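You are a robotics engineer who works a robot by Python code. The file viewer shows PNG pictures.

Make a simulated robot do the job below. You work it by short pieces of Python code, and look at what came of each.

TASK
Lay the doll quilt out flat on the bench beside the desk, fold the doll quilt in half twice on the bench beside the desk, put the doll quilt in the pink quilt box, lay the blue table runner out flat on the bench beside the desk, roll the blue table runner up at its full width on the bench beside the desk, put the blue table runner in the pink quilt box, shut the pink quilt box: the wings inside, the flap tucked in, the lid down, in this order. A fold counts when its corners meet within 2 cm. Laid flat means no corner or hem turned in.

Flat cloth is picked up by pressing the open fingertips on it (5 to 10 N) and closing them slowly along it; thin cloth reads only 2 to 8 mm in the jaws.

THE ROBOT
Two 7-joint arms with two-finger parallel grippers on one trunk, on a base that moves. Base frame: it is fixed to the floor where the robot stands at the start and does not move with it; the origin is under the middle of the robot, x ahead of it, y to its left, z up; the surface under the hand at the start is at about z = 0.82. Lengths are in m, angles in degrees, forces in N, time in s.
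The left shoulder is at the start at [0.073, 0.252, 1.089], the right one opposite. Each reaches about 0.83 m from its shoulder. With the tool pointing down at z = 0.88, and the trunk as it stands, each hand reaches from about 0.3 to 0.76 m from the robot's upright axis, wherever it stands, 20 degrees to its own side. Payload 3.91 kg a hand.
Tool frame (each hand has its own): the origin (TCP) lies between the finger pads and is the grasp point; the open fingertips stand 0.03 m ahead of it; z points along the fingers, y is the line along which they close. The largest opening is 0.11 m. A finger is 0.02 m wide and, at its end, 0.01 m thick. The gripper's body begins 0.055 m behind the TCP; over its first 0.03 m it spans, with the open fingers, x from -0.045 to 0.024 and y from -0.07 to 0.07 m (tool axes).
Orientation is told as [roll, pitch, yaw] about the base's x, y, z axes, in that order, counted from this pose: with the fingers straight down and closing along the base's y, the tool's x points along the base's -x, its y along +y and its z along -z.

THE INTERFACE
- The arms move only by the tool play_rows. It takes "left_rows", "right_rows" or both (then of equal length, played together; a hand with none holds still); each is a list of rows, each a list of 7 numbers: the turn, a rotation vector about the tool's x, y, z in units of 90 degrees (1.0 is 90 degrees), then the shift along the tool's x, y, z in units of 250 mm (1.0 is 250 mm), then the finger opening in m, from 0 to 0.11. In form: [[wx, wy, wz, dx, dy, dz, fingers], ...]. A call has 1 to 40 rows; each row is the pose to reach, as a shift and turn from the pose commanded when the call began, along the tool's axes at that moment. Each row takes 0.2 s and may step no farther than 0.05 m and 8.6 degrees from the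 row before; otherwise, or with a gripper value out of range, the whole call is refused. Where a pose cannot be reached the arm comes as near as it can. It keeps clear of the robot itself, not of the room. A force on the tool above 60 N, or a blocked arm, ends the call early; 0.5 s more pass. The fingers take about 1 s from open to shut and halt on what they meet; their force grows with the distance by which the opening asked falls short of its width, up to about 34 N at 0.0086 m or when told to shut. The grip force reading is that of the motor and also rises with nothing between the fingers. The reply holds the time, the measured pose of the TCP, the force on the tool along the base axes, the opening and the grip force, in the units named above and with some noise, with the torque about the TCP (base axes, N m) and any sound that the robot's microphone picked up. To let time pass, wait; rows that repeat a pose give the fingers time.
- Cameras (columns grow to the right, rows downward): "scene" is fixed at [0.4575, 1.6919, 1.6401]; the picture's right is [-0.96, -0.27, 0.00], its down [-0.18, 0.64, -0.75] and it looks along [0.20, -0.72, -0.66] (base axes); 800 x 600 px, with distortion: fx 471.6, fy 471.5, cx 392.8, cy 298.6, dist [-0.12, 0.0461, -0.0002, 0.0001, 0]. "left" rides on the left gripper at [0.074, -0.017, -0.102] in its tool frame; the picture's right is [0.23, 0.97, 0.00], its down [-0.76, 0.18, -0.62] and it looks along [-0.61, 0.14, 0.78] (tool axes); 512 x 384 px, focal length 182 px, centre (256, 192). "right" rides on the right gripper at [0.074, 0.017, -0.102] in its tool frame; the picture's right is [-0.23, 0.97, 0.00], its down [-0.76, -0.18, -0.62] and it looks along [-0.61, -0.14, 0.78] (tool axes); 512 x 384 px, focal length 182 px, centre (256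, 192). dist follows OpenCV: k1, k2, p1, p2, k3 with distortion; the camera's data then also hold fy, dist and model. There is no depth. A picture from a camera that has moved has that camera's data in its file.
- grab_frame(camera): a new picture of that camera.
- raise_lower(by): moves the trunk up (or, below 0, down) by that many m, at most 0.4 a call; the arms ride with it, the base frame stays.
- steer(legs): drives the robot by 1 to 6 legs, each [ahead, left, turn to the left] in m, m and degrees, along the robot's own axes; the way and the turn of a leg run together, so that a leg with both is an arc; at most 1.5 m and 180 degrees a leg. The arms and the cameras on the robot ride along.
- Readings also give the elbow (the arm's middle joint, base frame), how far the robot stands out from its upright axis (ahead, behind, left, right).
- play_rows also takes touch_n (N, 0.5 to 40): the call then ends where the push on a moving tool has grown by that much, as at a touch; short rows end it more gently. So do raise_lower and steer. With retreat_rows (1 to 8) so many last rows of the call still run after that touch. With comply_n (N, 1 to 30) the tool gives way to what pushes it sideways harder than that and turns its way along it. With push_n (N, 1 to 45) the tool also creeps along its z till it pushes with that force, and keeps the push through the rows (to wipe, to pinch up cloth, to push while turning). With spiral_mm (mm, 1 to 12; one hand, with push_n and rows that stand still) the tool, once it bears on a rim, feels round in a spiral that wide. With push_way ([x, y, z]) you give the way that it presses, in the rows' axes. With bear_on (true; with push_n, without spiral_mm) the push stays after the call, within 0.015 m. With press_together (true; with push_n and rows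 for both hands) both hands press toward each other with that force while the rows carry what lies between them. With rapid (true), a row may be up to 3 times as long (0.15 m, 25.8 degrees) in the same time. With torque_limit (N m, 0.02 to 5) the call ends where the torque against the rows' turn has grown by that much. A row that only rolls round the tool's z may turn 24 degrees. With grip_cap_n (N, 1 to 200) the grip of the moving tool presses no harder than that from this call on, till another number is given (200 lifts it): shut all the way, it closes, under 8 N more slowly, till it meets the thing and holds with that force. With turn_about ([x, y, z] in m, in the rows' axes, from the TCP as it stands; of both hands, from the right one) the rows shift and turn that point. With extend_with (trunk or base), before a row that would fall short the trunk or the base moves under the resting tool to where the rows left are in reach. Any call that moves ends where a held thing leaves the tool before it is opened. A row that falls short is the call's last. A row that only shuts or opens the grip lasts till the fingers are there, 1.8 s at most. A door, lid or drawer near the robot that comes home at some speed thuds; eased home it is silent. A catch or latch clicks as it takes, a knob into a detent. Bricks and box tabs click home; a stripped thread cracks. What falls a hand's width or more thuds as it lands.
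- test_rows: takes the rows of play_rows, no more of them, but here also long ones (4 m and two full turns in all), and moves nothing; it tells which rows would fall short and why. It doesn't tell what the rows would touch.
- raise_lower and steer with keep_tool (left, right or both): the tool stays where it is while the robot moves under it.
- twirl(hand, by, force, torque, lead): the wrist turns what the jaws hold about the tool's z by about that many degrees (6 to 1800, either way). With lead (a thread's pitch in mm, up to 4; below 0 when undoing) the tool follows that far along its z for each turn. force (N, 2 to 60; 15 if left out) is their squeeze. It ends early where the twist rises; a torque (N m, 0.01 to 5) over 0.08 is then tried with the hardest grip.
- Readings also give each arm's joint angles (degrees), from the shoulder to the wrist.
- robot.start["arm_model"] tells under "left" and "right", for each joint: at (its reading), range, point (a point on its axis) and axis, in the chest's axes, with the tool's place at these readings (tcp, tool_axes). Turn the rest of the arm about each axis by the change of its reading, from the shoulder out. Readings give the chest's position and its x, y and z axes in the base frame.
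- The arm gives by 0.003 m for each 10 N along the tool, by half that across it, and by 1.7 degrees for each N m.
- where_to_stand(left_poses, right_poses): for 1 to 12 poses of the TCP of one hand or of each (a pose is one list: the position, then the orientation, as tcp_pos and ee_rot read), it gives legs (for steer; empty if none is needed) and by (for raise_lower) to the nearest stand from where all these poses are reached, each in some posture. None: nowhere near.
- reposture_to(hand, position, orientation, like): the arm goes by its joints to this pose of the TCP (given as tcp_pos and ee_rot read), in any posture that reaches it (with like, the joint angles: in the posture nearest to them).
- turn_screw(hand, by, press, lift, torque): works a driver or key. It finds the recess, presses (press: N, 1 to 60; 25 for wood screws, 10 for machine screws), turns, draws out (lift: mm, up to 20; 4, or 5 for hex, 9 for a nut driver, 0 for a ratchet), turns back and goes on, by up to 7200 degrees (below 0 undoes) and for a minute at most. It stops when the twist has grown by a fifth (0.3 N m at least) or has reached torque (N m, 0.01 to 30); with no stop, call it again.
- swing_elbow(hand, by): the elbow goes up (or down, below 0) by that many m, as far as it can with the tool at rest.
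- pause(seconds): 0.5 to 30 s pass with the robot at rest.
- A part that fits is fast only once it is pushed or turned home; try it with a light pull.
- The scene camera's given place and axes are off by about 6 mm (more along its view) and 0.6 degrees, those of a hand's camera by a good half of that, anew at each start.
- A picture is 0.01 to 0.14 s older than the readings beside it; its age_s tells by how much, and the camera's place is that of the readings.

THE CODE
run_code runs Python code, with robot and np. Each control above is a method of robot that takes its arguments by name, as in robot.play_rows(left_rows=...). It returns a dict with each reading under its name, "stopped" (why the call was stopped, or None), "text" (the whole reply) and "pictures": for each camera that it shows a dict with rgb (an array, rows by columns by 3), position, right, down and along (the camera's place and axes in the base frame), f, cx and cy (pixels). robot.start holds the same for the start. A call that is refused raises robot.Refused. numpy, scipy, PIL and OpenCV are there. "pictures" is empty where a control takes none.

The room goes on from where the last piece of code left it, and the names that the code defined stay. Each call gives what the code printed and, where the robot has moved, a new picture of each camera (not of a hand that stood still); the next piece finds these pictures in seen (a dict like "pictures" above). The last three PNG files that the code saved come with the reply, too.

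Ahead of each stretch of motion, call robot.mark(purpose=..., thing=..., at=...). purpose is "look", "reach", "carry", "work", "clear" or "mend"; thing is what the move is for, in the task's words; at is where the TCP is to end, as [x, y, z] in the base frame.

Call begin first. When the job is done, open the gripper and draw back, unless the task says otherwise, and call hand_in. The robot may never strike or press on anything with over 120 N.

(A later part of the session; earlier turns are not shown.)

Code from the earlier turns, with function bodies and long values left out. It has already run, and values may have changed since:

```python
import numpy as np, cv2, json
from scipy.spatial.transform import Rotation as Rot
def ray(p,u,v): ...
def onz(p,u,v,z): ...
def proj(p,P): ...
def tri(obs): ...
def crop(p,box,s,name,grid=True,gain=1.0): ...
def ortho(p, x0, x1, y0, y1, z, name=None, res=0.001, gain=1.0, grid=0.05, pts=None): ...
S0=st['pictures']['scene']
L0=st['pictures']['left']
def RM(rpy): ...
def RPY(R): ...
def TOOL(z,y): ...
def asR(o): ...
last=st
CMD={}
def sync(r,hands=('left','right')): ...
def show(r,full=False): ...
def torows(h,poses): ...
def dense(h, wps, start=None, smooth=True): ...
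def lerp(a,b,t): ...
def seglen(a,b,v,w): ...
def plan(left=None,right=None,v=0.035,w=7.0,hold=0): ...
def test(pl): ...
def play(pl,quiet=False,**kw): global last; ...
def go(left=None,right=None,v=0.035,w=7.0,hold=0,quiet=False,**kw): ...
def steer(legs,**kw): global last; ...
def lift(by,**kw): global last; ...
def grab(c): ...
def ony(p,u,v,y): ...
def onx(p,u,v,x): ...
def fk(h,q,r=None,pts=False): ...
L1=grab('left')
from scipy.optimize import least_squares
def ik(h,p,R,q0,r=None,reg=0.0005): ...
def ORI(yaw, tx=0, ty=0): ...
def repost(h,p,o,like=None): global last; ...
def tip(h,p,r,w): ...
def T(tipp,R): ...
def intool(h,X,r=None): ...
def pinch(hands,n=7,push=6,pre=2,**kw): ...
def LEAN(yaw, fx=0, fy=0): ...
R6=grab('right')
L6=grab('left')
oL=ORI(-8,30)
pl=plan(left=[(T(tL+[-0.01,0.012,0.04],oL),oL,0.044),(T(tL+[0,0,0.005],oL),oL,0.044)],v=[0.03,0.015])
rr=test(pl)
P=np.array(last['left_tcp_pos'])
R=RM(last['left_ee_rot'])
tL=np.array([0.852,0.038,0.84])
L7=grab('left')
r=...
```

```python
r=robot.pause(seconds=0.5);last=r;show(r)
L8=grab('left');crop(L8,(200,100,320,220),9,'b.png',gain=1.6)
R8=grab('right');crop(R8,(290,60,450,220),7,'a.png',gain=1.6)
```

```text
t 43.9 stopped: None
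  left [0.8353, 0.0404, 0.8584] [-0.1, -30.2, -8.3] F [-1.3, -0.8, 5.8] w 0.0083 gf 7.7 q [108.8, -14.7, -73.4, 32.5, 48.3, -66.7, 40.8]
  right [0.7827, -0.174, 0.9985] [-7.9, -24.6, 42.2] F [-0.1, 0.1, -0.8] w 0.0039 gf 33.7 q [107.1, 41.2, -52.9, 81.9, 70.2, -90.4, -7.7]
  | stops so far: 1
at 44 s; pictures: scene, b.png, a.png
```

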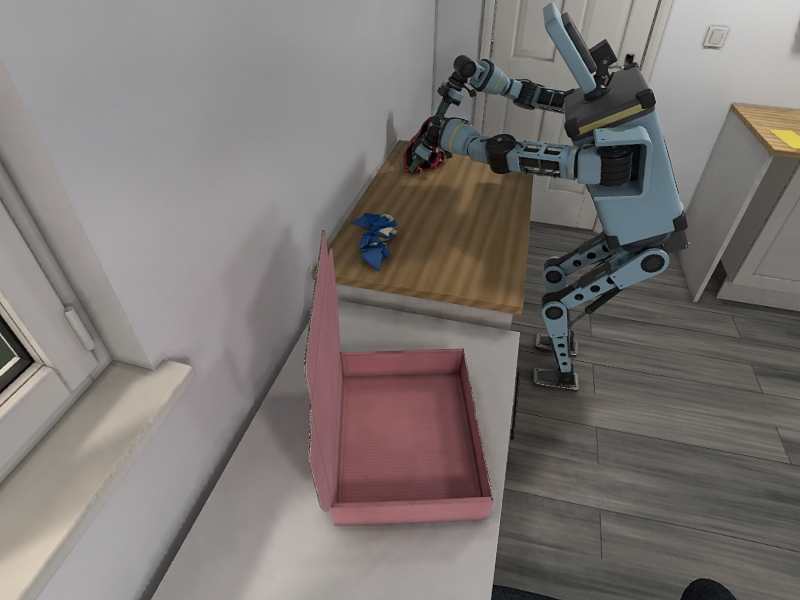

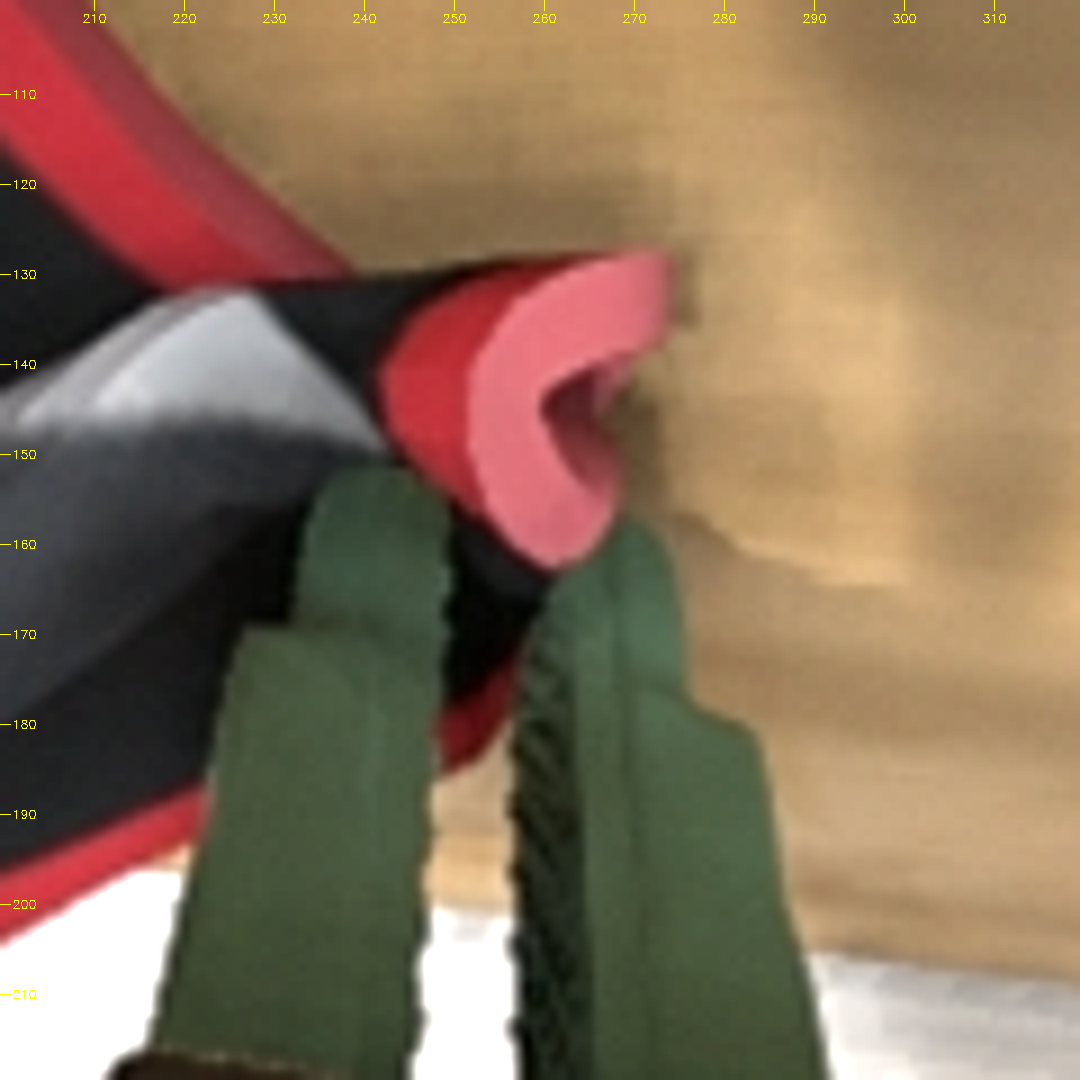

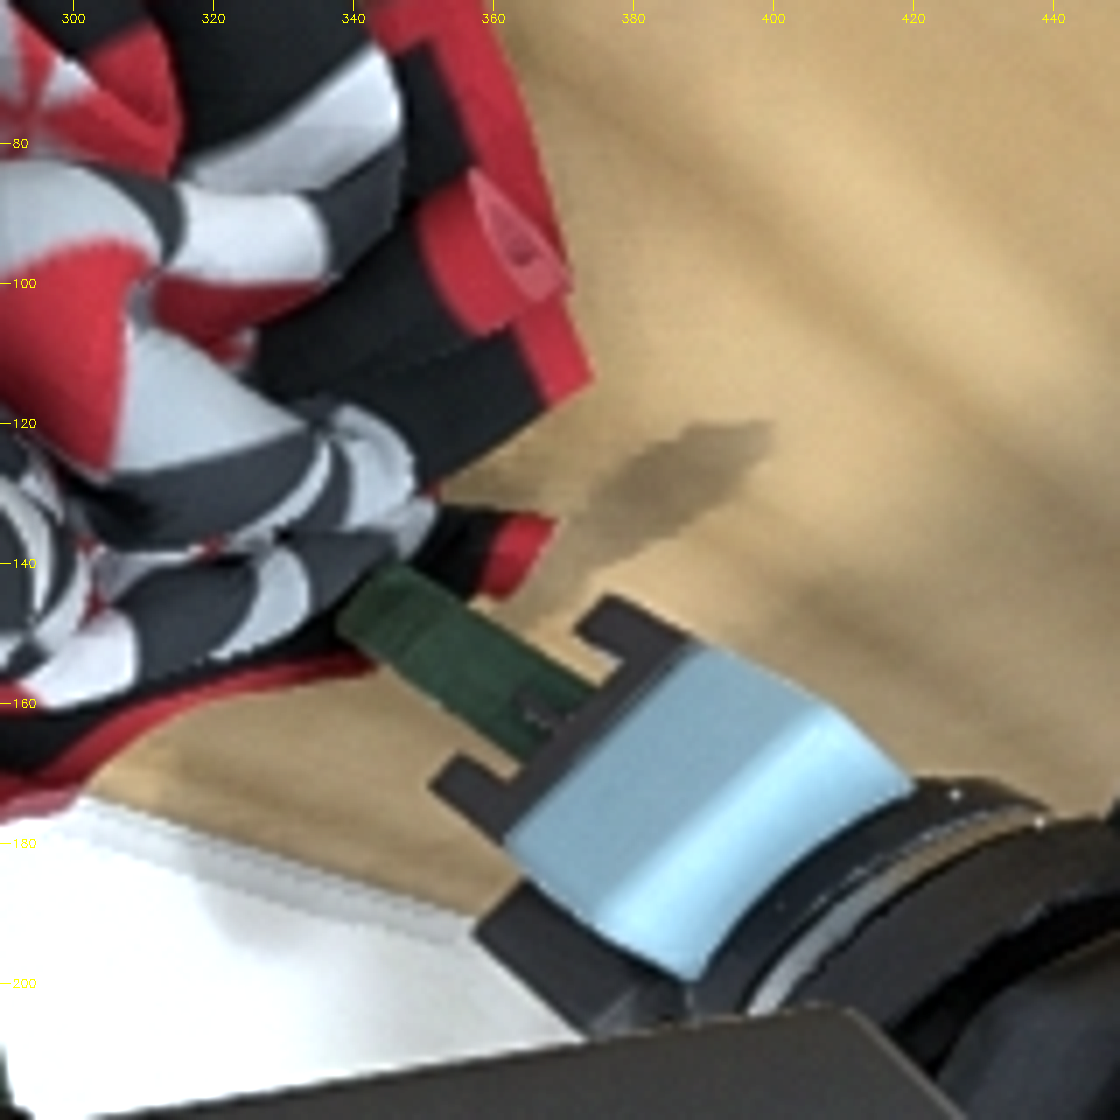

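```python
p,R,g=CMD['left']
r=play({'left':[(p,R,0.0)]*2})
robot.mark(purpose='carry',thing='doll quilt',at=[0.80,0.08,0.96])
r=go(left=[([0.83,0.045,0.89],None,0.0),([0.80,0.08,0.96],LEAN(-20,32,-12),0.0)],v=[0.01,0.02])
L8=grab('left');crop(L8,(100,0,340,220),5,'b.png',gain=1.6)
R8=grab('right');crop(R8,(200,20,480,240),4,'a.png',gain=1.6)
```

```text
t 44.3 stopped: None
  left [0.8353, 0.0404, 0.8584] [-0.1, -30.2, -8.3] F [-0.4, -0.6, 5.8] w 0.0083 gf 6.8 q [108.8, -14.7, -73.4, 32.5, 48.3, -66.7, 40.8]
  right [0.7827, -0.174, 0.9985] [-7.9, -24.6, 42.2] F [-0.4, 0.3, -0.2] w 0.0039 gf 33.7 q [107.1, 41.2, -52.9, 81.9, 70.2, -90.4, -7.7]
  | left joints allow a turn about the tool's z of: [210.0, -130.0]
  | stops so far: 1
t 46.6 stopped: None
  left [0.8017, 0.0811, 0.9589] [-0.2, -34.1, -19.7] F [0.8, 0.5, -0.2] w 0.0076 gf 5.8 q [111.7, 4.3, -69.8, 68.3, 52.3, -78.1, 40.1]
  right [0.7838, -0.1751, 0.9965] [-8.0, -24.5, 42.2] F [-0.3, 1.2, 0.0] w 0.0039 gf 34.2 q [106.9, 41.2, -52.9, 81.9, 70.1, -90.3, -7.7]
  | left joints allow a turn about the tool's z of: [220.0, -160.0]
  | stops so far: 1
at 47 s; pictures: scene, left, b.png, a.png
```

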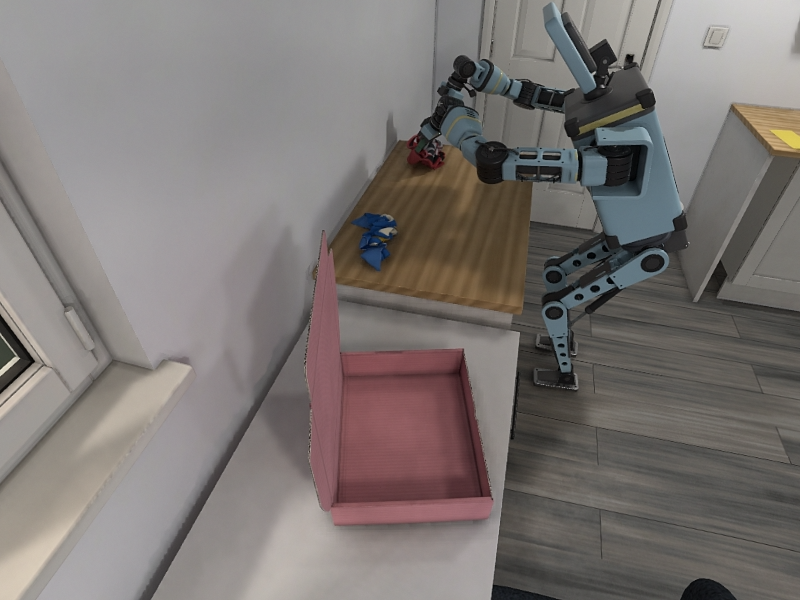

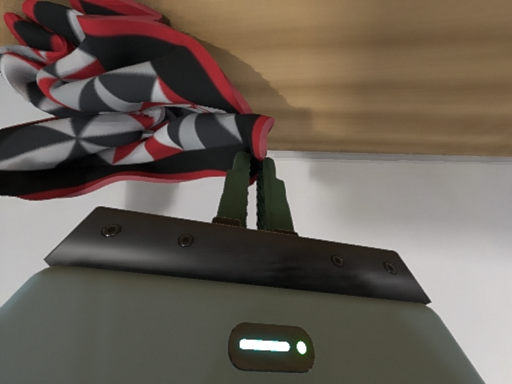

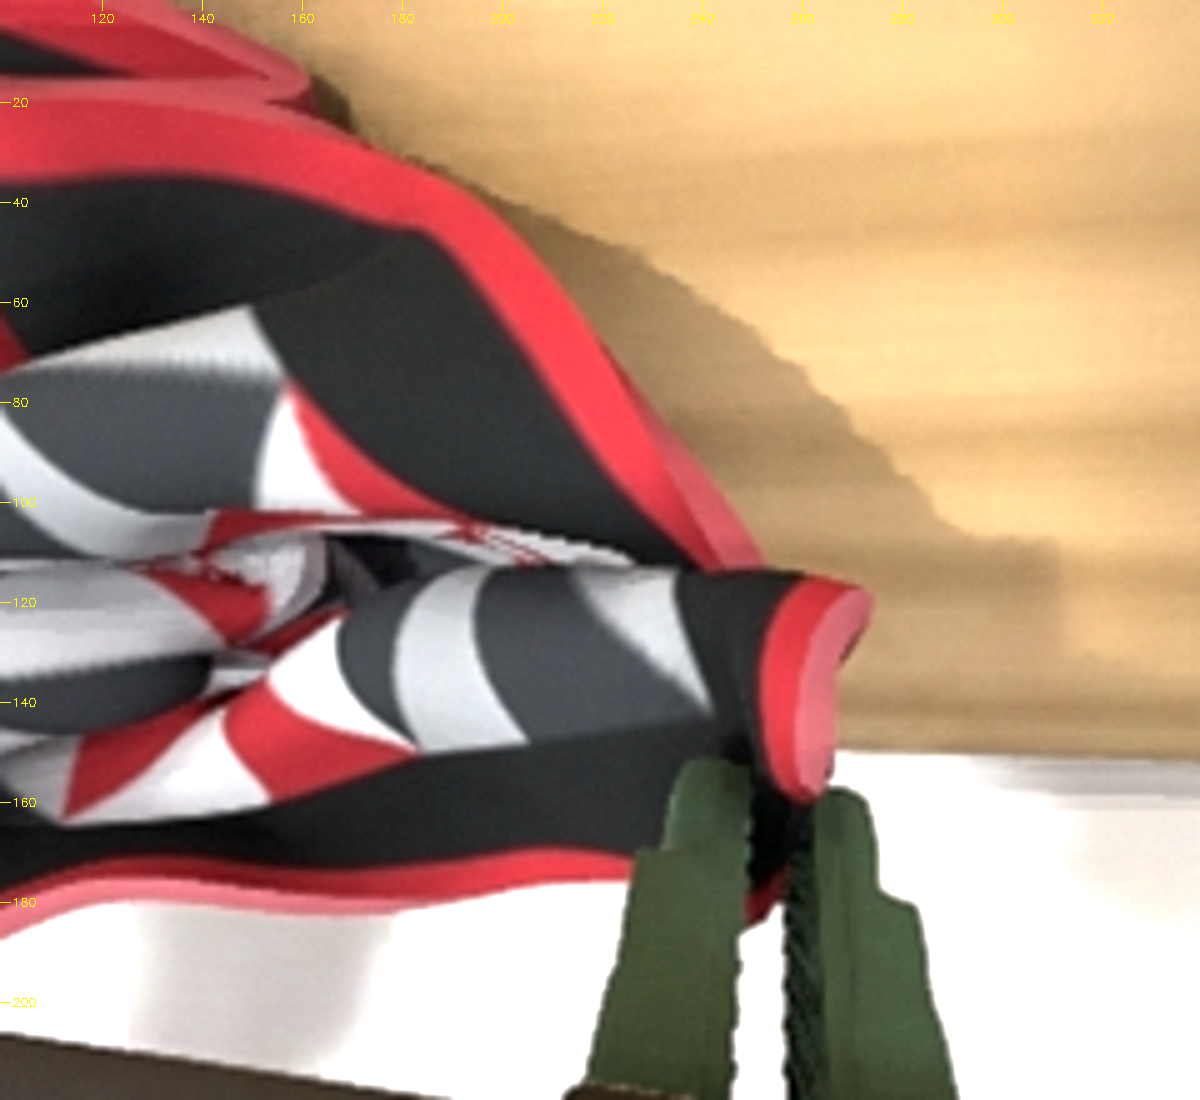

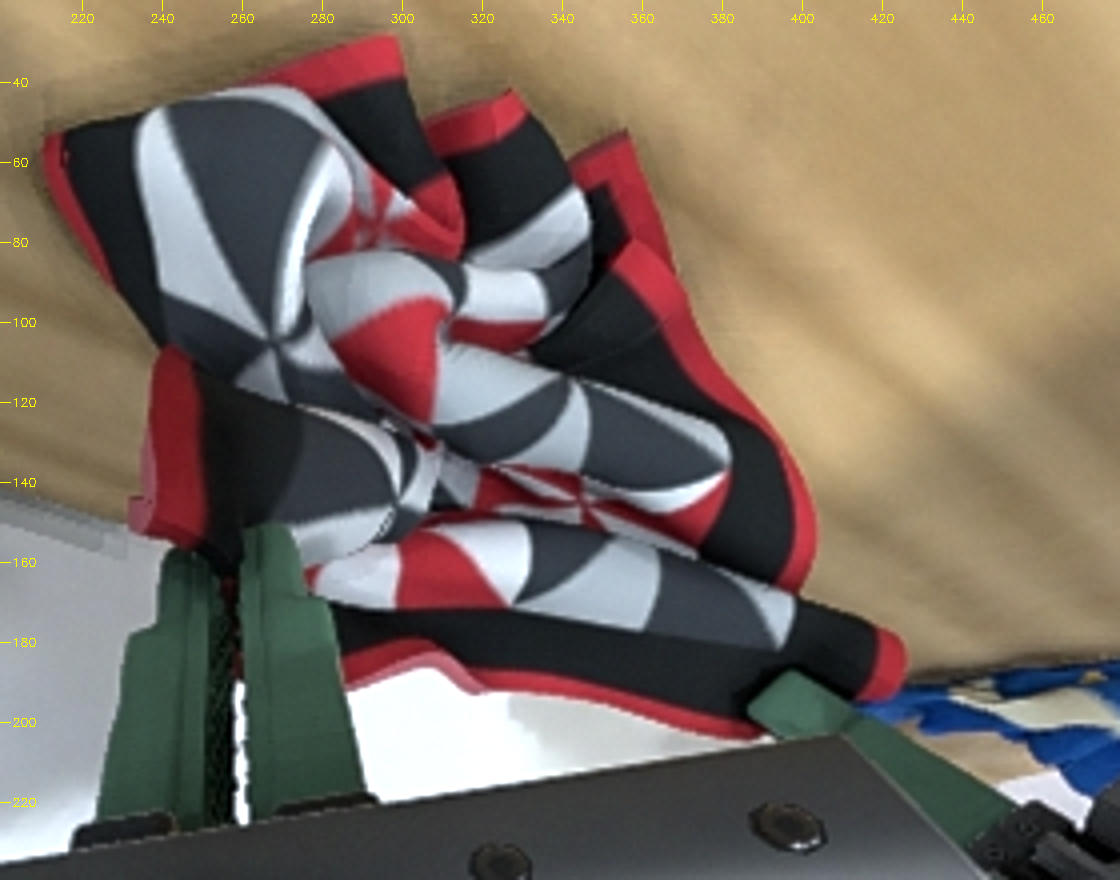

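```python
p,R,g=CMD['left']
r=play({'left':[(p,R,0.0032),(p,R,0.0032),(p,R,0.0),(p,R,0.0)]})
L8=grab('left');crop(L8,(200,100,320,220),7,'b.png',gain=1.6)
```

```text
t 48.0 stopped: None
  left [0.8, 0.0809, 0.9585] [-0.3, -34.1, -19.9] F [0.5, -0.4, 0.3] w 0.0065 gf 21.7 q [111.6, 4.4, -69.7, 68.3, 52.3, -78.1, 39.9]
  right [0.7838, -0.1749, 0.9967] [-8.0, -24.5, 42.2] F [-0.1, -0.5, -0.3] w 0.0039 gf 34.0 q [107.0, 41.2, -52.9, 81.9, 70.1, -90.3, -7.7]
  | left joints allow a turn about the tool's z of: [220.0, -160.0]
  | stops so far: 1
at 48 s; pictures: scene, b.png
```

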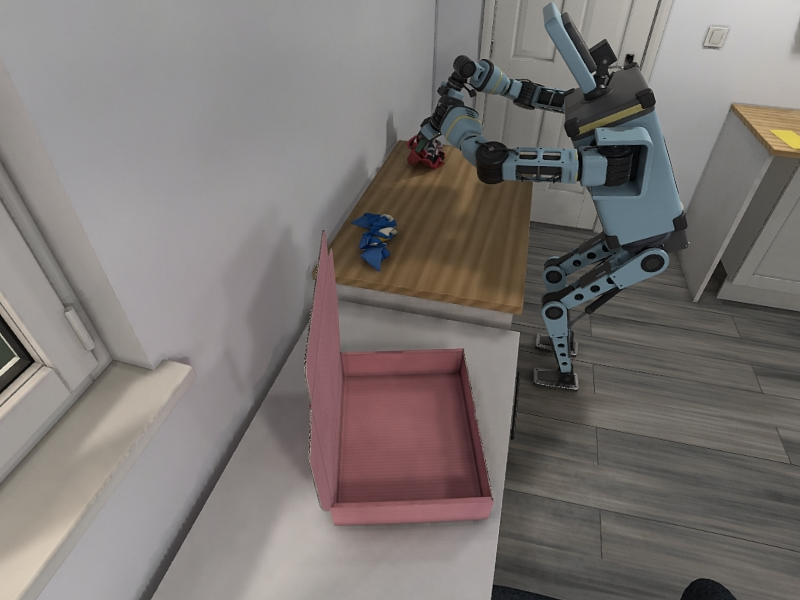

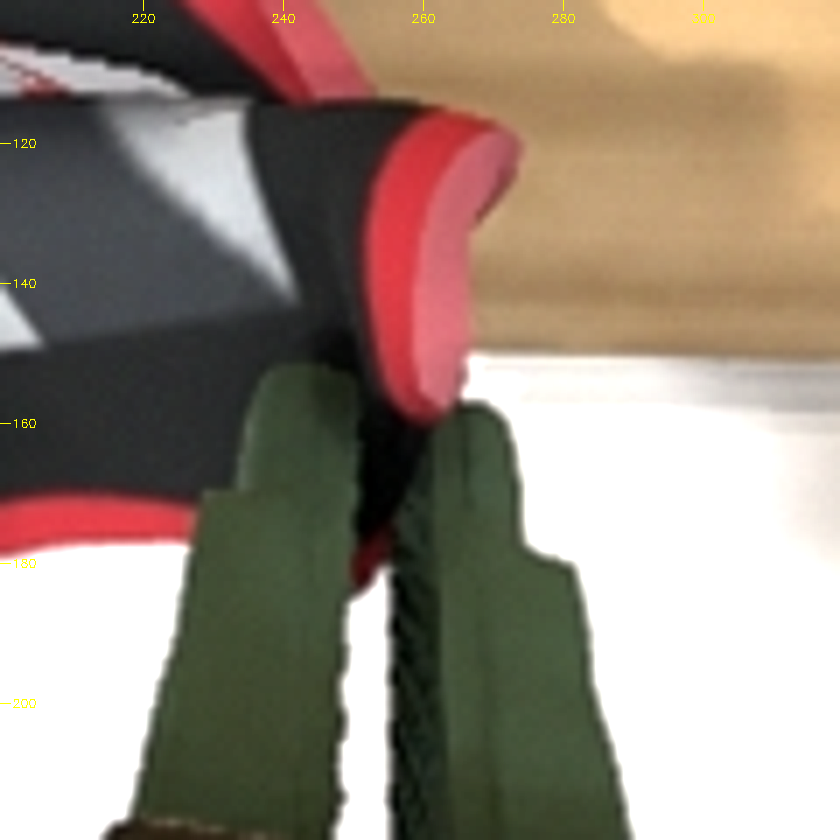

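```python
pl=plan(left=[([0.76,0.125,1.04],LEAN(-22,34,-15)),([0.70,0.19,1.15],LEAN(-25,38,-18)),([0.62,0.26,1.28],LEAN(-30,46,-20))],
        right=[([0.76,-0.155,1.04],LEAN(48,27,12)),([0.70,-0.10,1.15],LEAN(55,35,15)),([0.62,-0.04,1.28],LEAN(60,46,20))],v=0.018)
rr=test(pl)
if 'every row' in rr['text']:
    robot.mark(purpose='carry',thing='doll quilt',at=[0.62,0.26,1.28])
    r=play(pl)
    S6=grab('scene');crop(S6,(380,0,620,260),4,'a.png',gain=1.4)
```

```text
N 24 every row is in reach
t 53.3 stopped: None
  left [0.6202, 0.2598, 1.2789] [8.1, -49.7, -34.0] F [-0.6, 0.1, -0.3] w 0.0064 gf 21.5 q [136.8, 34.9, -48.5, 107.0, 79.1, -101.8, 38.7]
  right [0.6176, -0.0382, 1.2827] [-35.4, -38.2, 72.6] F [0.3, 0.3, -0.2] w 0.0038 gf 34.5 q [138.0, 36.5, -49.5, 106.8, 80.8, -100.5, 8.3]
  | left joints allow a turn about the tool's z of: [210.0, -130.0]
  | right joints allow a turn about the tool's z of: [160.0, -180.0]
  | stops so far: 1
at 54 s; pictures: scene, right, left, a.png
```

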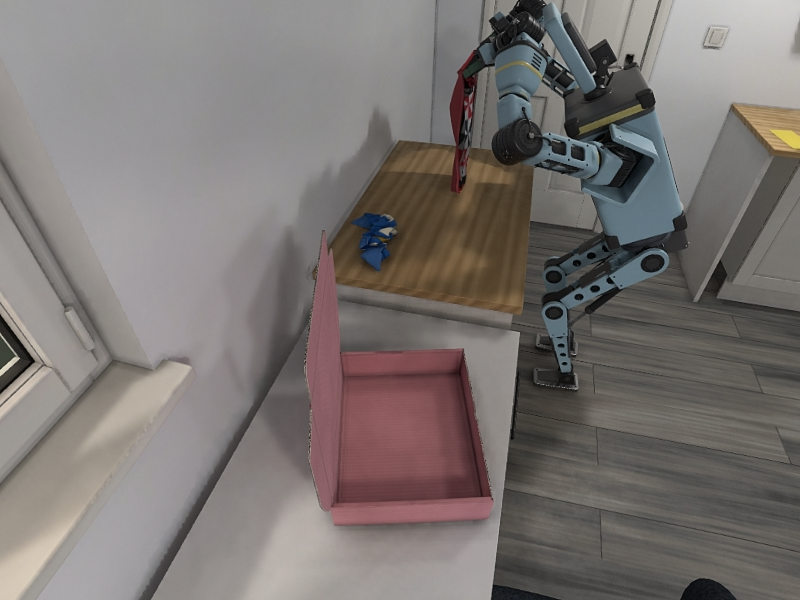

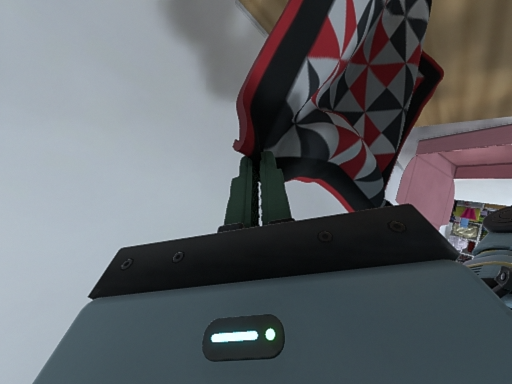

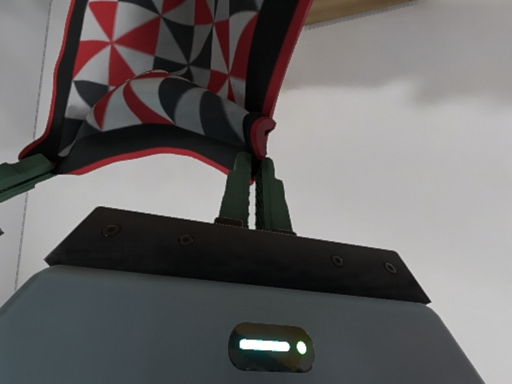

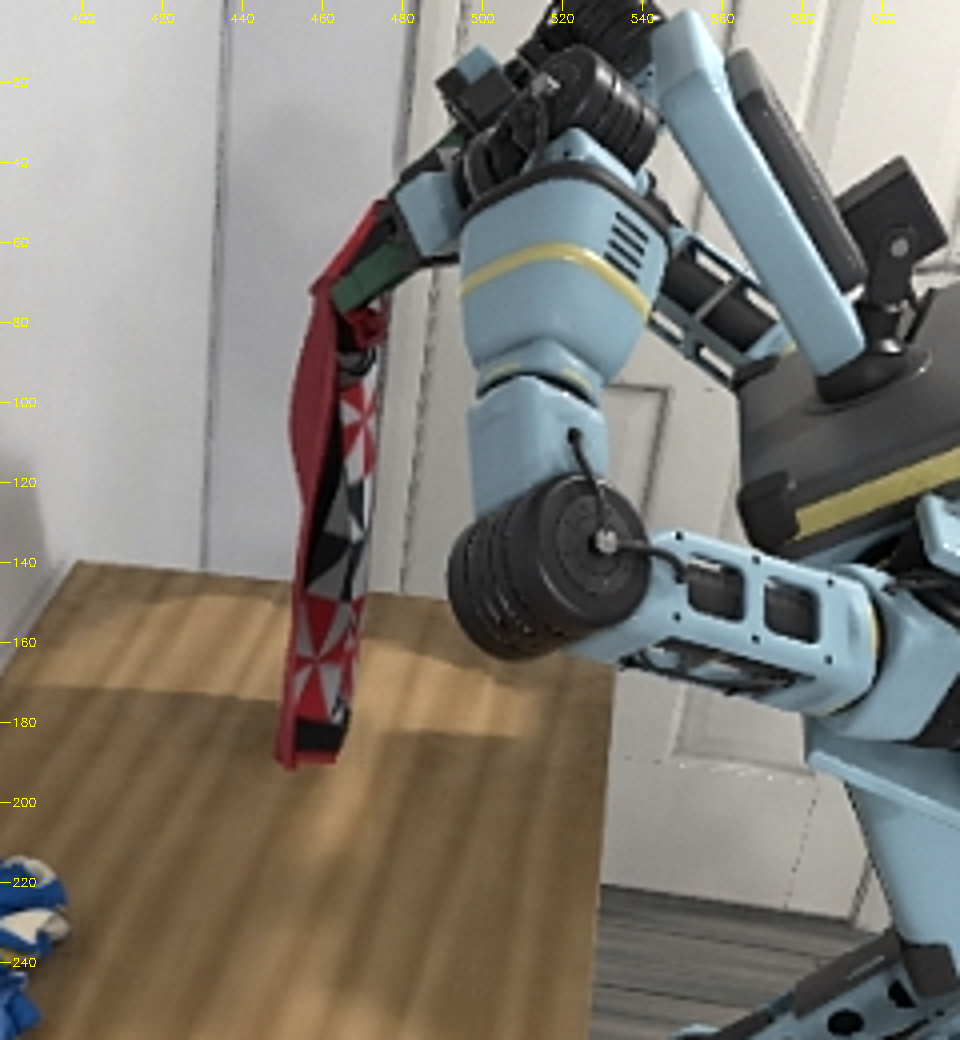

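```python
R9=grab('right');L9=grab('left');S9=grab('scene')
crop(R9,(220,0,460,230),5,'a.png',gain=1.8)
crop(L9,(0,0,330,210),4,'b.png',gain=1.8)
# bench corners from the hand cameras
print(onz(L1,311,112.5,0.82),onz(L0,329,165,0.82))
crop(S9,(300,130,550,330),5,'c.png',gain=1.3)
```

```text
[0.3757 0.7146 0.82  ] [0.372  0.7089 0.82  ]
at 57 s; pictures: a.png, b.png, c.png
```

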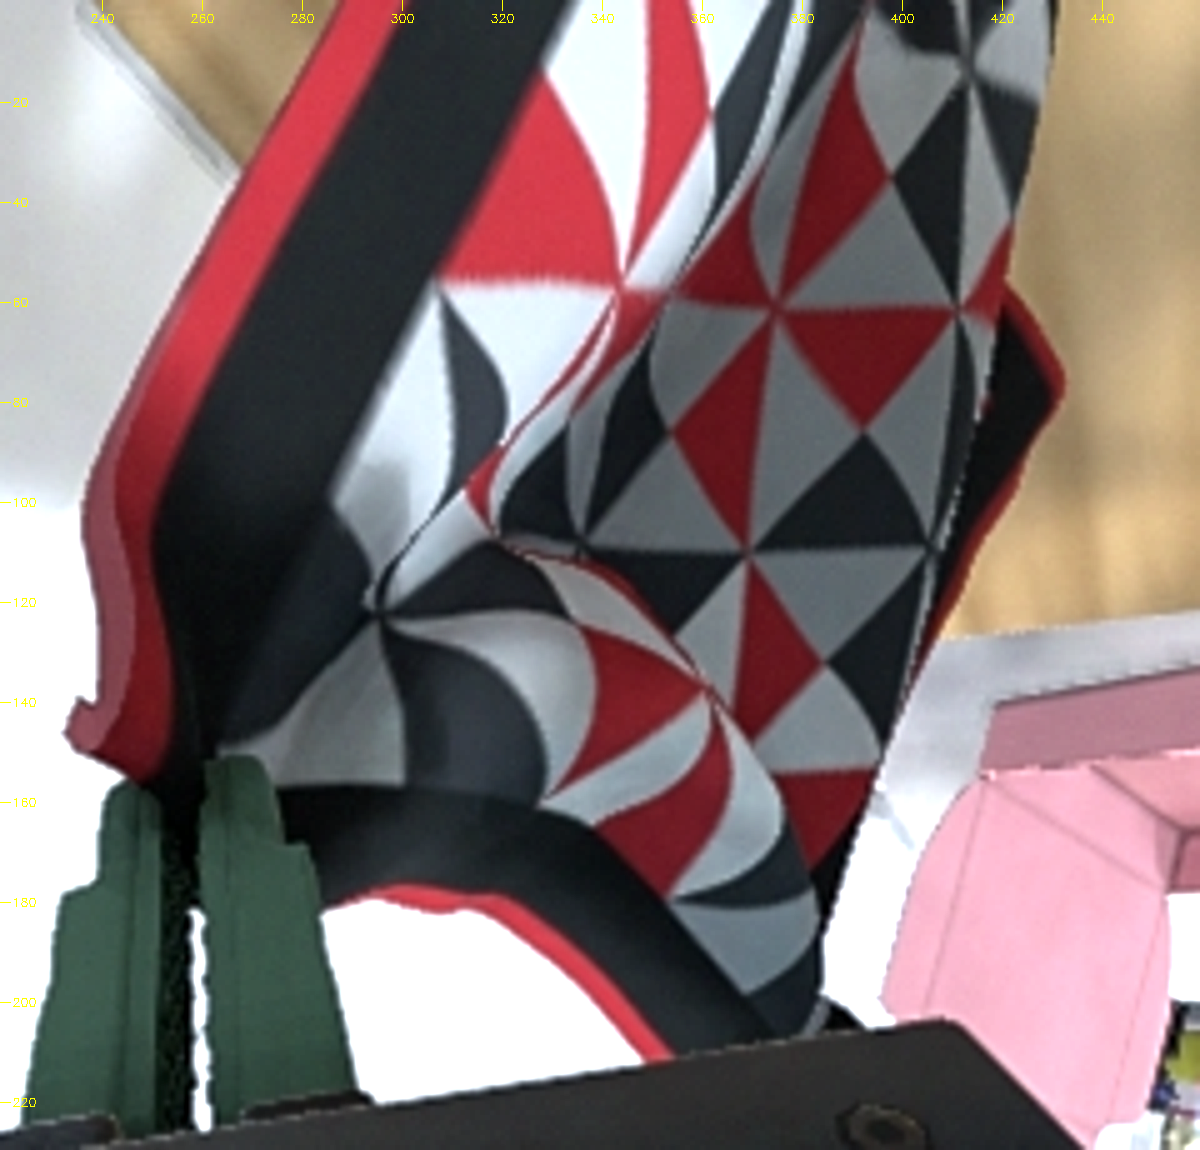

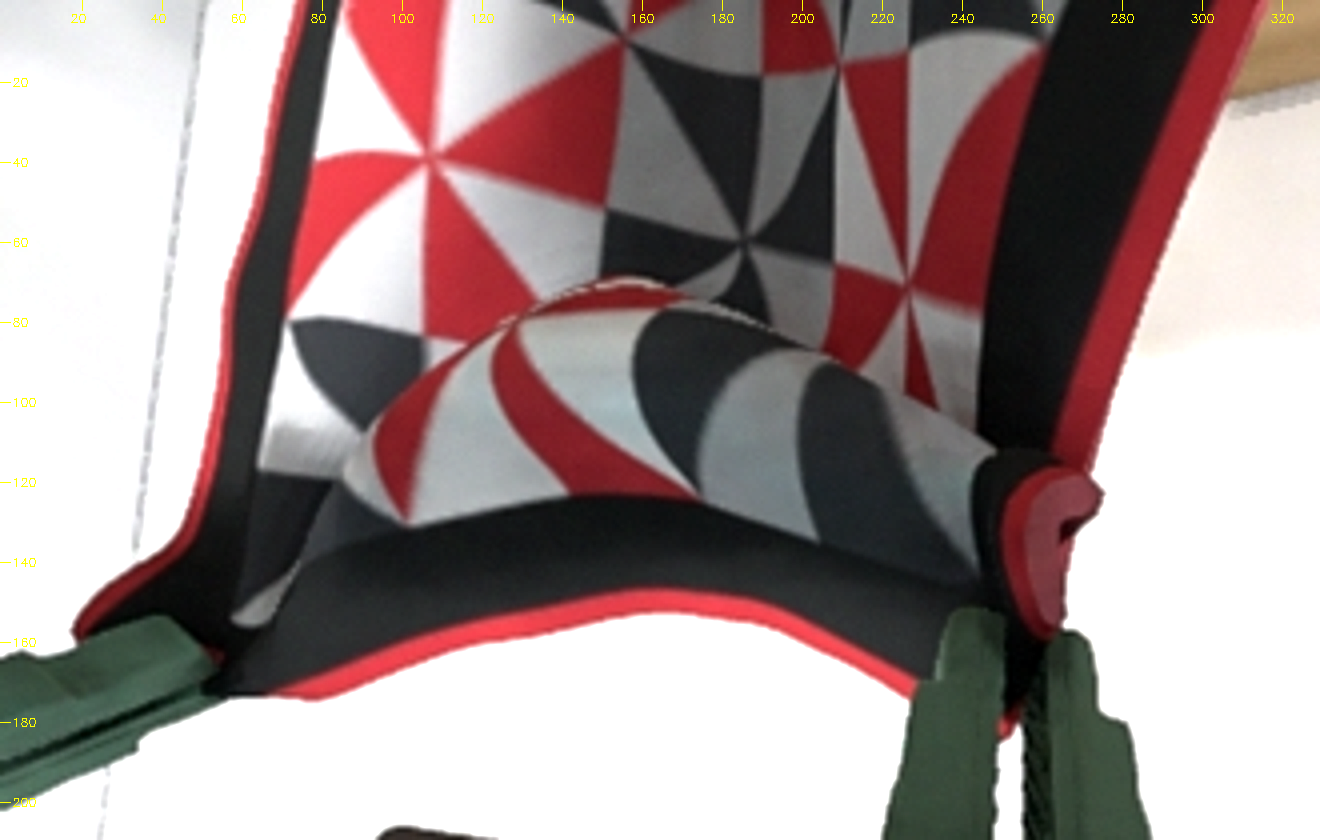

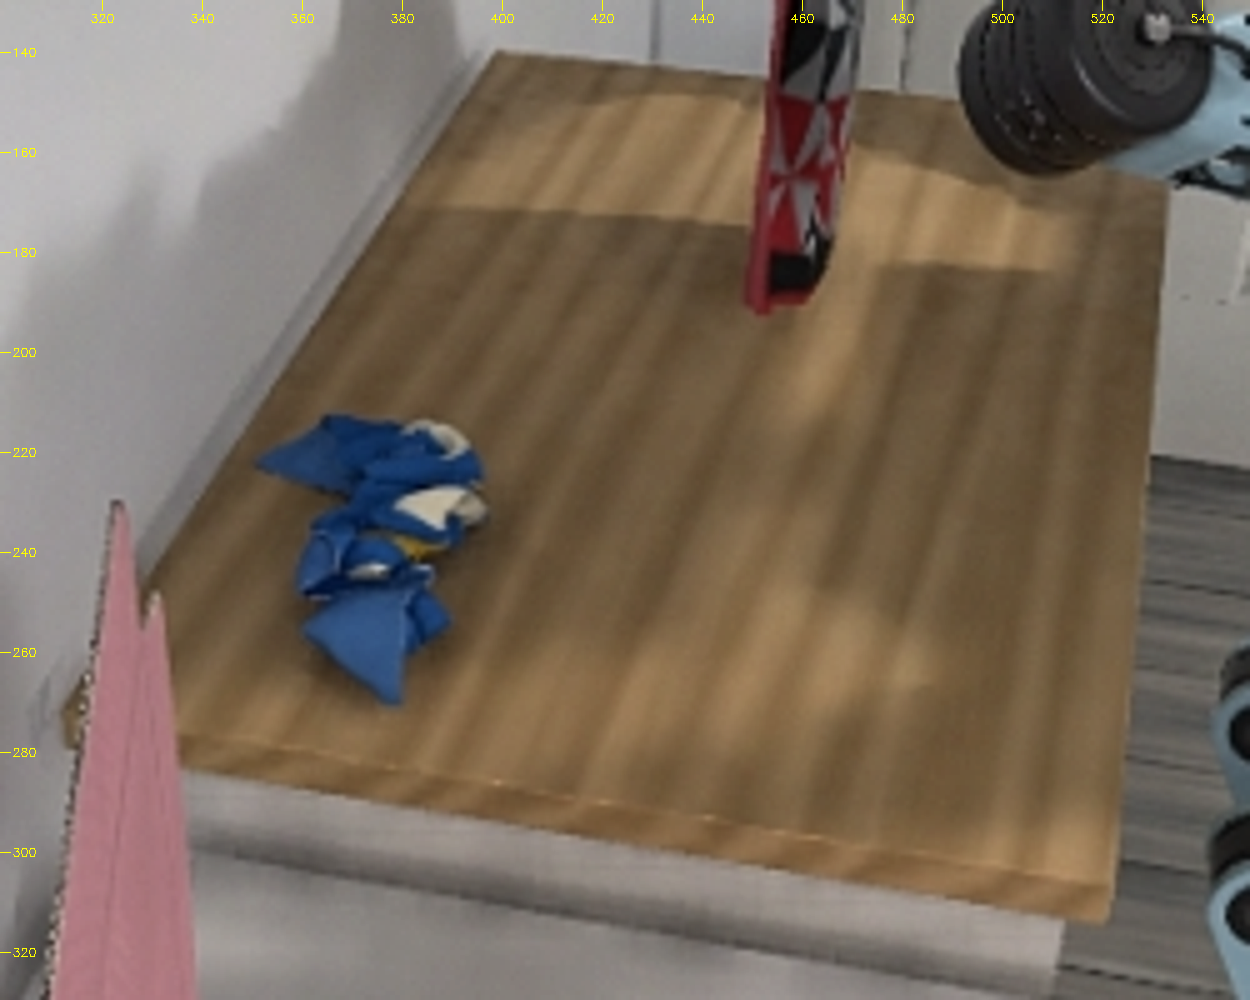

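```python
print(tri([(R9,295.5,122),(L9,85,119)]),tri([(R9,362,137),(L9,130,79)]),tri([(R9,344,57),(L9,107,38)]),tri([(R9,369,110),(L9,186,60)]),tri([(R9,375,61),(L9,156,9)]),tri([(R9,406,109),(L9,226,72)]))
print(tri([(R9,328,160),(L9,101,131)]),tri([(R9,353,179),(L9,142,123)]),tri([(R9,307,56),(L9,72,80)]))
CAL=[([0.9795,-0.2713,0.82],(398.8,139.6)),([0.384,-0.271,0.82],(534.5,155.5)),([0.378,0.714,0.82],(522.3,306.5)),([0.975,0.716,0.82],(312,272)),
([0.4136,-0.0627,1.1115],(539.7,100.5)),([0.2418,0.528,1.131],(604.5,173)),([0.2418,0.408,1.131],(602,153.5)),([0.3637,0.6424,1.1315],(553.5,187.5)),([0.5367,0.051,1.1104],(502,107)),([0.7389,-0.0738,0.8211],(444,162)),([0.8596,0.0361,0.8406],(408,167))]
def adj(p,x):
    q=dict(p);R=Rot.from_rotvec(x[:3],degrees=True).as_matrix()
    for k in('right','down','along'): q[k]=R@np.array(p[k])
    q['position']=np.array(p['position'])+x[3:]*0.01
    return q
def calib():
    f=lambda x:np.concatenate([(proj(adj(S0,x),[c[0] for c in CAL])-[c[1] for c in CAL]).ravel(),x[:3]/0.6,x[3:]/0.7])
    s=least_squares(f,np.zeros(6));print(s.x);print(np.round(s.fun[:-6].reshape(-1,2),1).tolist());return s.x
XS=calib()
_grab=grab
def grab(c):
    p=robot.grab_frame(camera=c)['pictures'][c]
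    return adj(p,XS) if c=='scene' else p
S9=grab('scene')
print(tri([(S9,451,192),(R9,443,74)]),ony(S9,451,192,0.27))
```

```text
(array([0.6469, 0.0073, 1.2041]), [0.0014, 0.0014]) (array([0.6293, 0.108 , 1.1741]), [0.0004, 0.0004]) (array([0.6412, 0.0434, 1.1071]), [0.0005, 0.0005]) (array([0.6562, 0.1418, 1.1229]), [0.014, 0.014]) (array([0.6453, 0.1047, 1.0706]), [0.0083, 0.0083]) (array([0.6406, 0.1873, 1.1254]), [0.0408, 0.0408])
(array([0.6353, 0.0604, 1.2245]), [0.0004, 0.0004]) (array([0.6338, 0.1274, 1.2223]), [0.0021, 0.0021]) (array([ 0.6379, -0.0126,  1.1535]), [0.0002, 0.0002])
[-0.2237 -0.4067  0.0695  0.2417 -0.8717  0.1653]
[[0.0, -0.3], [1.0, -0.6], [1.2, -0.2], [-0.4, -1.5], [-0.5, -0.5], [-0.3, 0.5], [-1.3, 0.7], [0.7, -0.2], [-0.7, -0.1], [0.1, 1.7], [0.3, 0.2]]
(array([0.6312, 0.3444, 0.9197]), [0.0138, 0.0138]) [0.6548 0.27   0.8833]
at 57 s; pictures: none, as the robot has not moved
```

```python
def TP(tipp,o,g=None): 
    o=asR(o);return (T(tipp,o),o,g)
def tips(r=None):
    r=r or last
    return {h:np.round(np.array(r[h+'_tcp_pos'])+0.03*RM(r[h+'_ee_rot'])[:,2],4) for h in('left','right')}
print(tips())
yc=0.113;hw=0.149
way=[(0.53,1.245,36,28),(0.425,1.22,22,36),(0.475,1.18,22,30),(0.65,1.0,18,18),(0.795,0.865,13,10),(0.825,0.835,12,8)]
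yl=[-30,-30,-30,-25,-20,-20];yr=[60,60,60,62,65,65]
pl=plan(left=[TP([x,yc+hw,z],LEAN(yl[i],fx,-fy)) for i,(x,z,fx,fy) in enumerate(way)],right=[TP([x,yc-hw,z],LEAN(yr[i],fx,fy)) for i,(x,z,fx,fy) in enumerate(way)],v=[0.02,0.018,0.016,0.022,0.022,0.012])
rr=test(pl)
```

```text
{'left': array([0.6413, 0.2506, 1.2597]), 'right': array([ 0.6387, -0.029 ,  1.2635])}
N 42 left hand would fall short: row 11, 12 (row 11: the arm would meet the robot's body; short by 0.008 m and 1.0 degrees; another posture of the arm reaches the last pose; with extend_with the robot looks for a place from which the rows are in reach)
right hand would fall short: row 11, 12 (row 11: the arm would meet the robot's body; short by 0.005 m and 1.0 degrees; another posture of the arm reaches the last pose; with extend_with the robot looks for a place from which the rows are in reach)
at 57 s; pictures: scene
```

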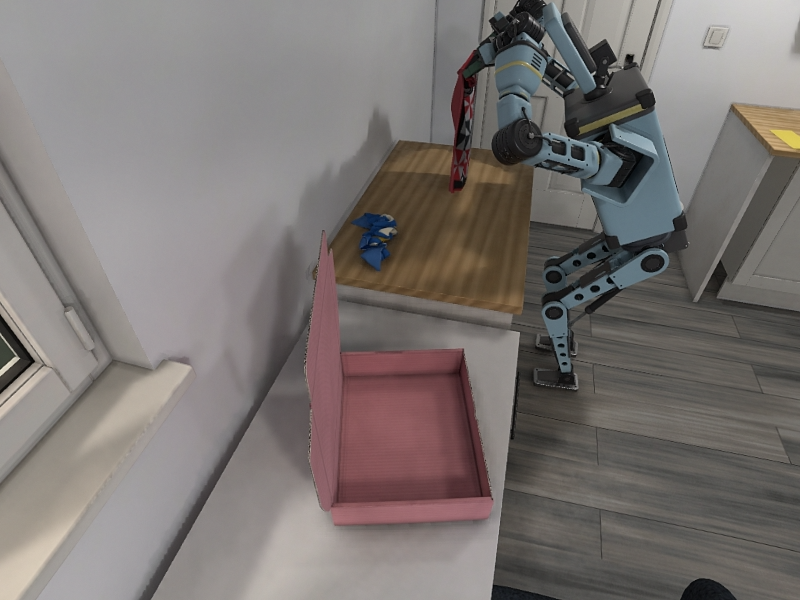

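```python
way=[(0.53,1.245,34,28),(0.44,1.222,20,35),(0.49,1.175,20,30),(0.56,1.105,19,25)]
yl=[-30,-30,-30,-28];yr=[60,60,60,61]
pl=plan(left=[TP([x,yc+hw,z],LEAN(yl[i],fx,-fy)) for i,(x,z,fx,fy) in enumerate(way)],right=[TP([x,yc-hw,z],LEAN(yr[i],fx,fy)) for i,(x,z,fx,fy) in enumerate(way)],v=[0.018,0.014,0.014,0.02])
rr=test(pl)
if 'every row' in rr['text']:
    robot.mark(purpose='work',thing='doll quilt',at=[0.55,0.275,1.13])
    r=play(pl)
    S10=grab('scene');crop(S10,(420,60,580,240),6,'a.png',gain=1.4)
```

```text
N 24 every row is in reach
t 62.6 stopped: None
  left [0.5501, 0.2749, 1.1286] [-14.1, -28.1, -24.2] F [0.1, -0.3, -0.2] w 0.0058 gf 20.6 q [120.9, 47.1, -47.5, 123.1, 100.6, -97.0, 50.8]
  right [0.5489, -0.0477, 1.133] [-5.0, -31.1, 62.1] F [-0.1, -0.3, 0.0] w 0.0038 gf 34.1 q [123.1, 48.2, -49.8, 122.7, 101.8, -95.3, 17.3]
  | left joints allow a turn about the tool's z of: [220.0, -120.0]
  | right joints allow a turn about the tool's z of: [160.0, -190.0]
  | stops so far: 1
at 63 s; pictures: scene, right, left, a.png
```

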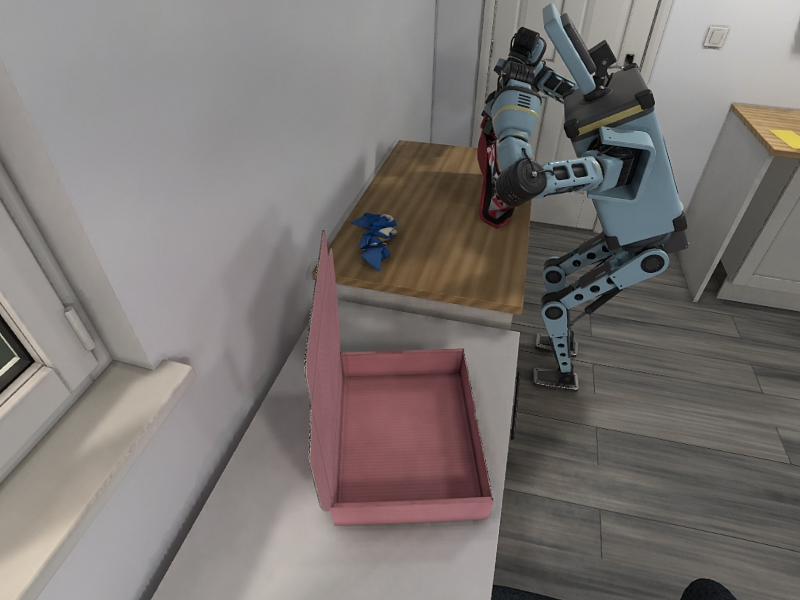

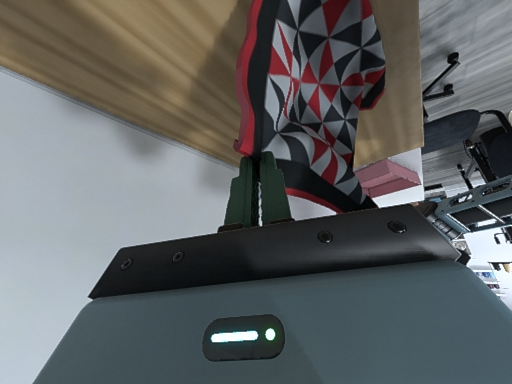

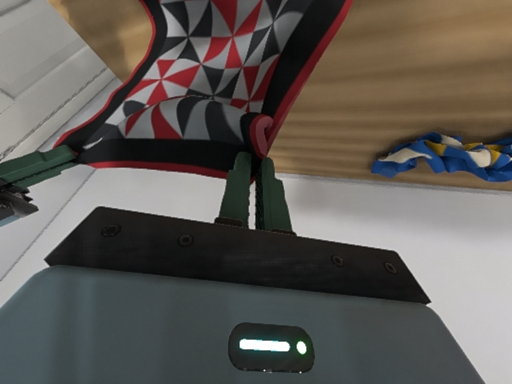

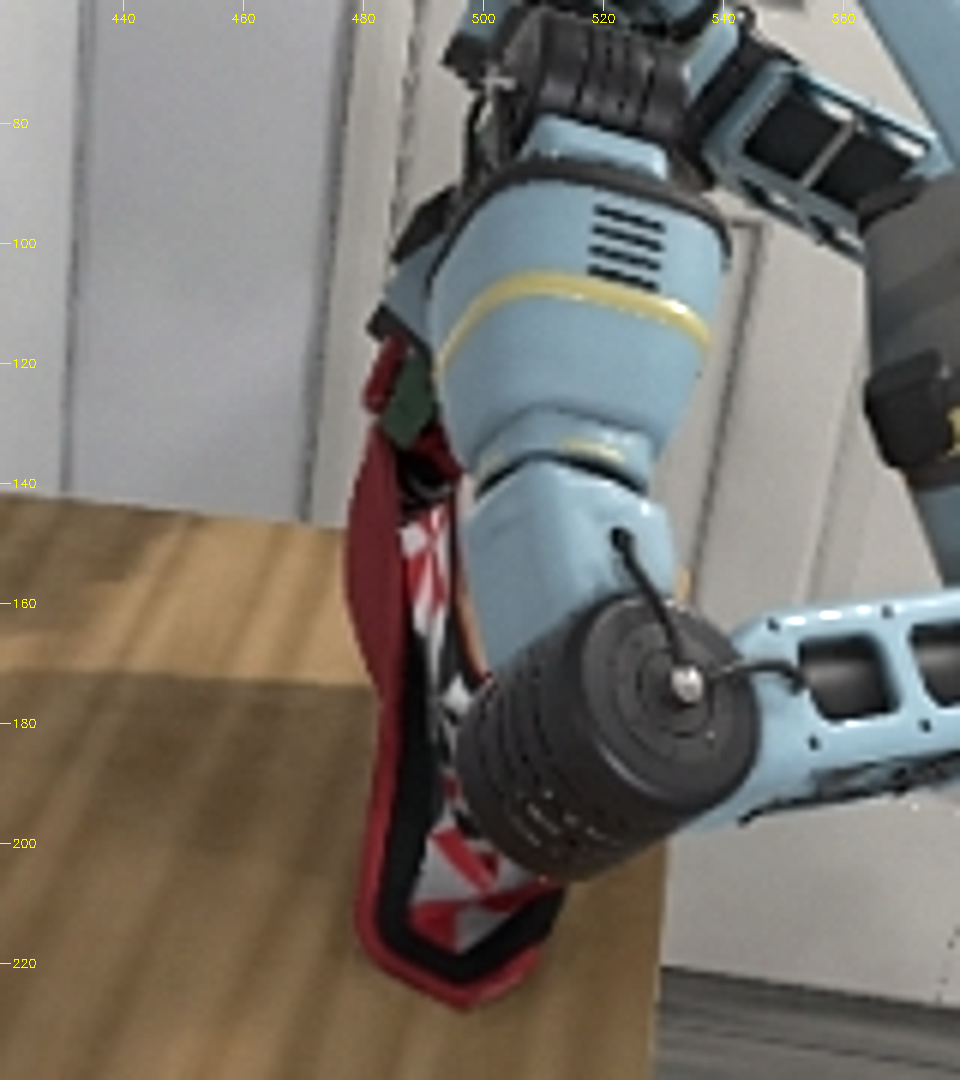

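```python
hw=0.147
way=[(0.68,0.98,17,17),(0.795,0.868,13,10),(0.828,0.838,13,8)]
yl=[-25,-20,-20];yr=[62,65,65]
pl=plan(left=[TP([x,yc+hw,z],LEAN(yl[i],fx,-fy)) for i,(x,z,fx,fy) in enumerate(way)],right=[TP([x,yc-hw,z],LEAN(yr[i],fx,fy)) for i,(x,z,fx,fy) in enumerate(way)],v=[0.02,0.02,0.012])
rr=test(pl)
if 'every row' in rr['text']:
    robot.mark(purpose='work',thing='doll quilt',at=[0.82,0.264,0.867])
    r=play(pl)
    S10=grab('scene');crop(S10,(380,100,560,260),6,'a.png',gain=1.4)
    L10=grab('left');R10=grab('right')
```

```text
N 22 every row is in reach
t 68.9 stopped: None
  left [0.8203, 0.265, 0.8658] [-2.8, -15.2, -19.7] F [-1.1, -0.1, 0.4] w 0.0058 gf 21.0 q [106.8, 19.0, -69.2, 58.5, 68.9, -81.2, 15.9]
  right [0.8199, -0.0382, 0.8681] [-8.6, -12.6, 65.9] F [0.6, -0.2, 0.0] w 0.0038 gf 33.5 q [108.0, 19.6, -71.4, 58.8, 71.1, -80.6, -28.4]
  | left joints allow a turn about the tool's z of: [190.0, -160.0]
  | right joints allow a turn about the tool's z of: [240.0, -140.0]
  | stops so far: 1
at 69 s; pictures: scene, right, left, a.png
```

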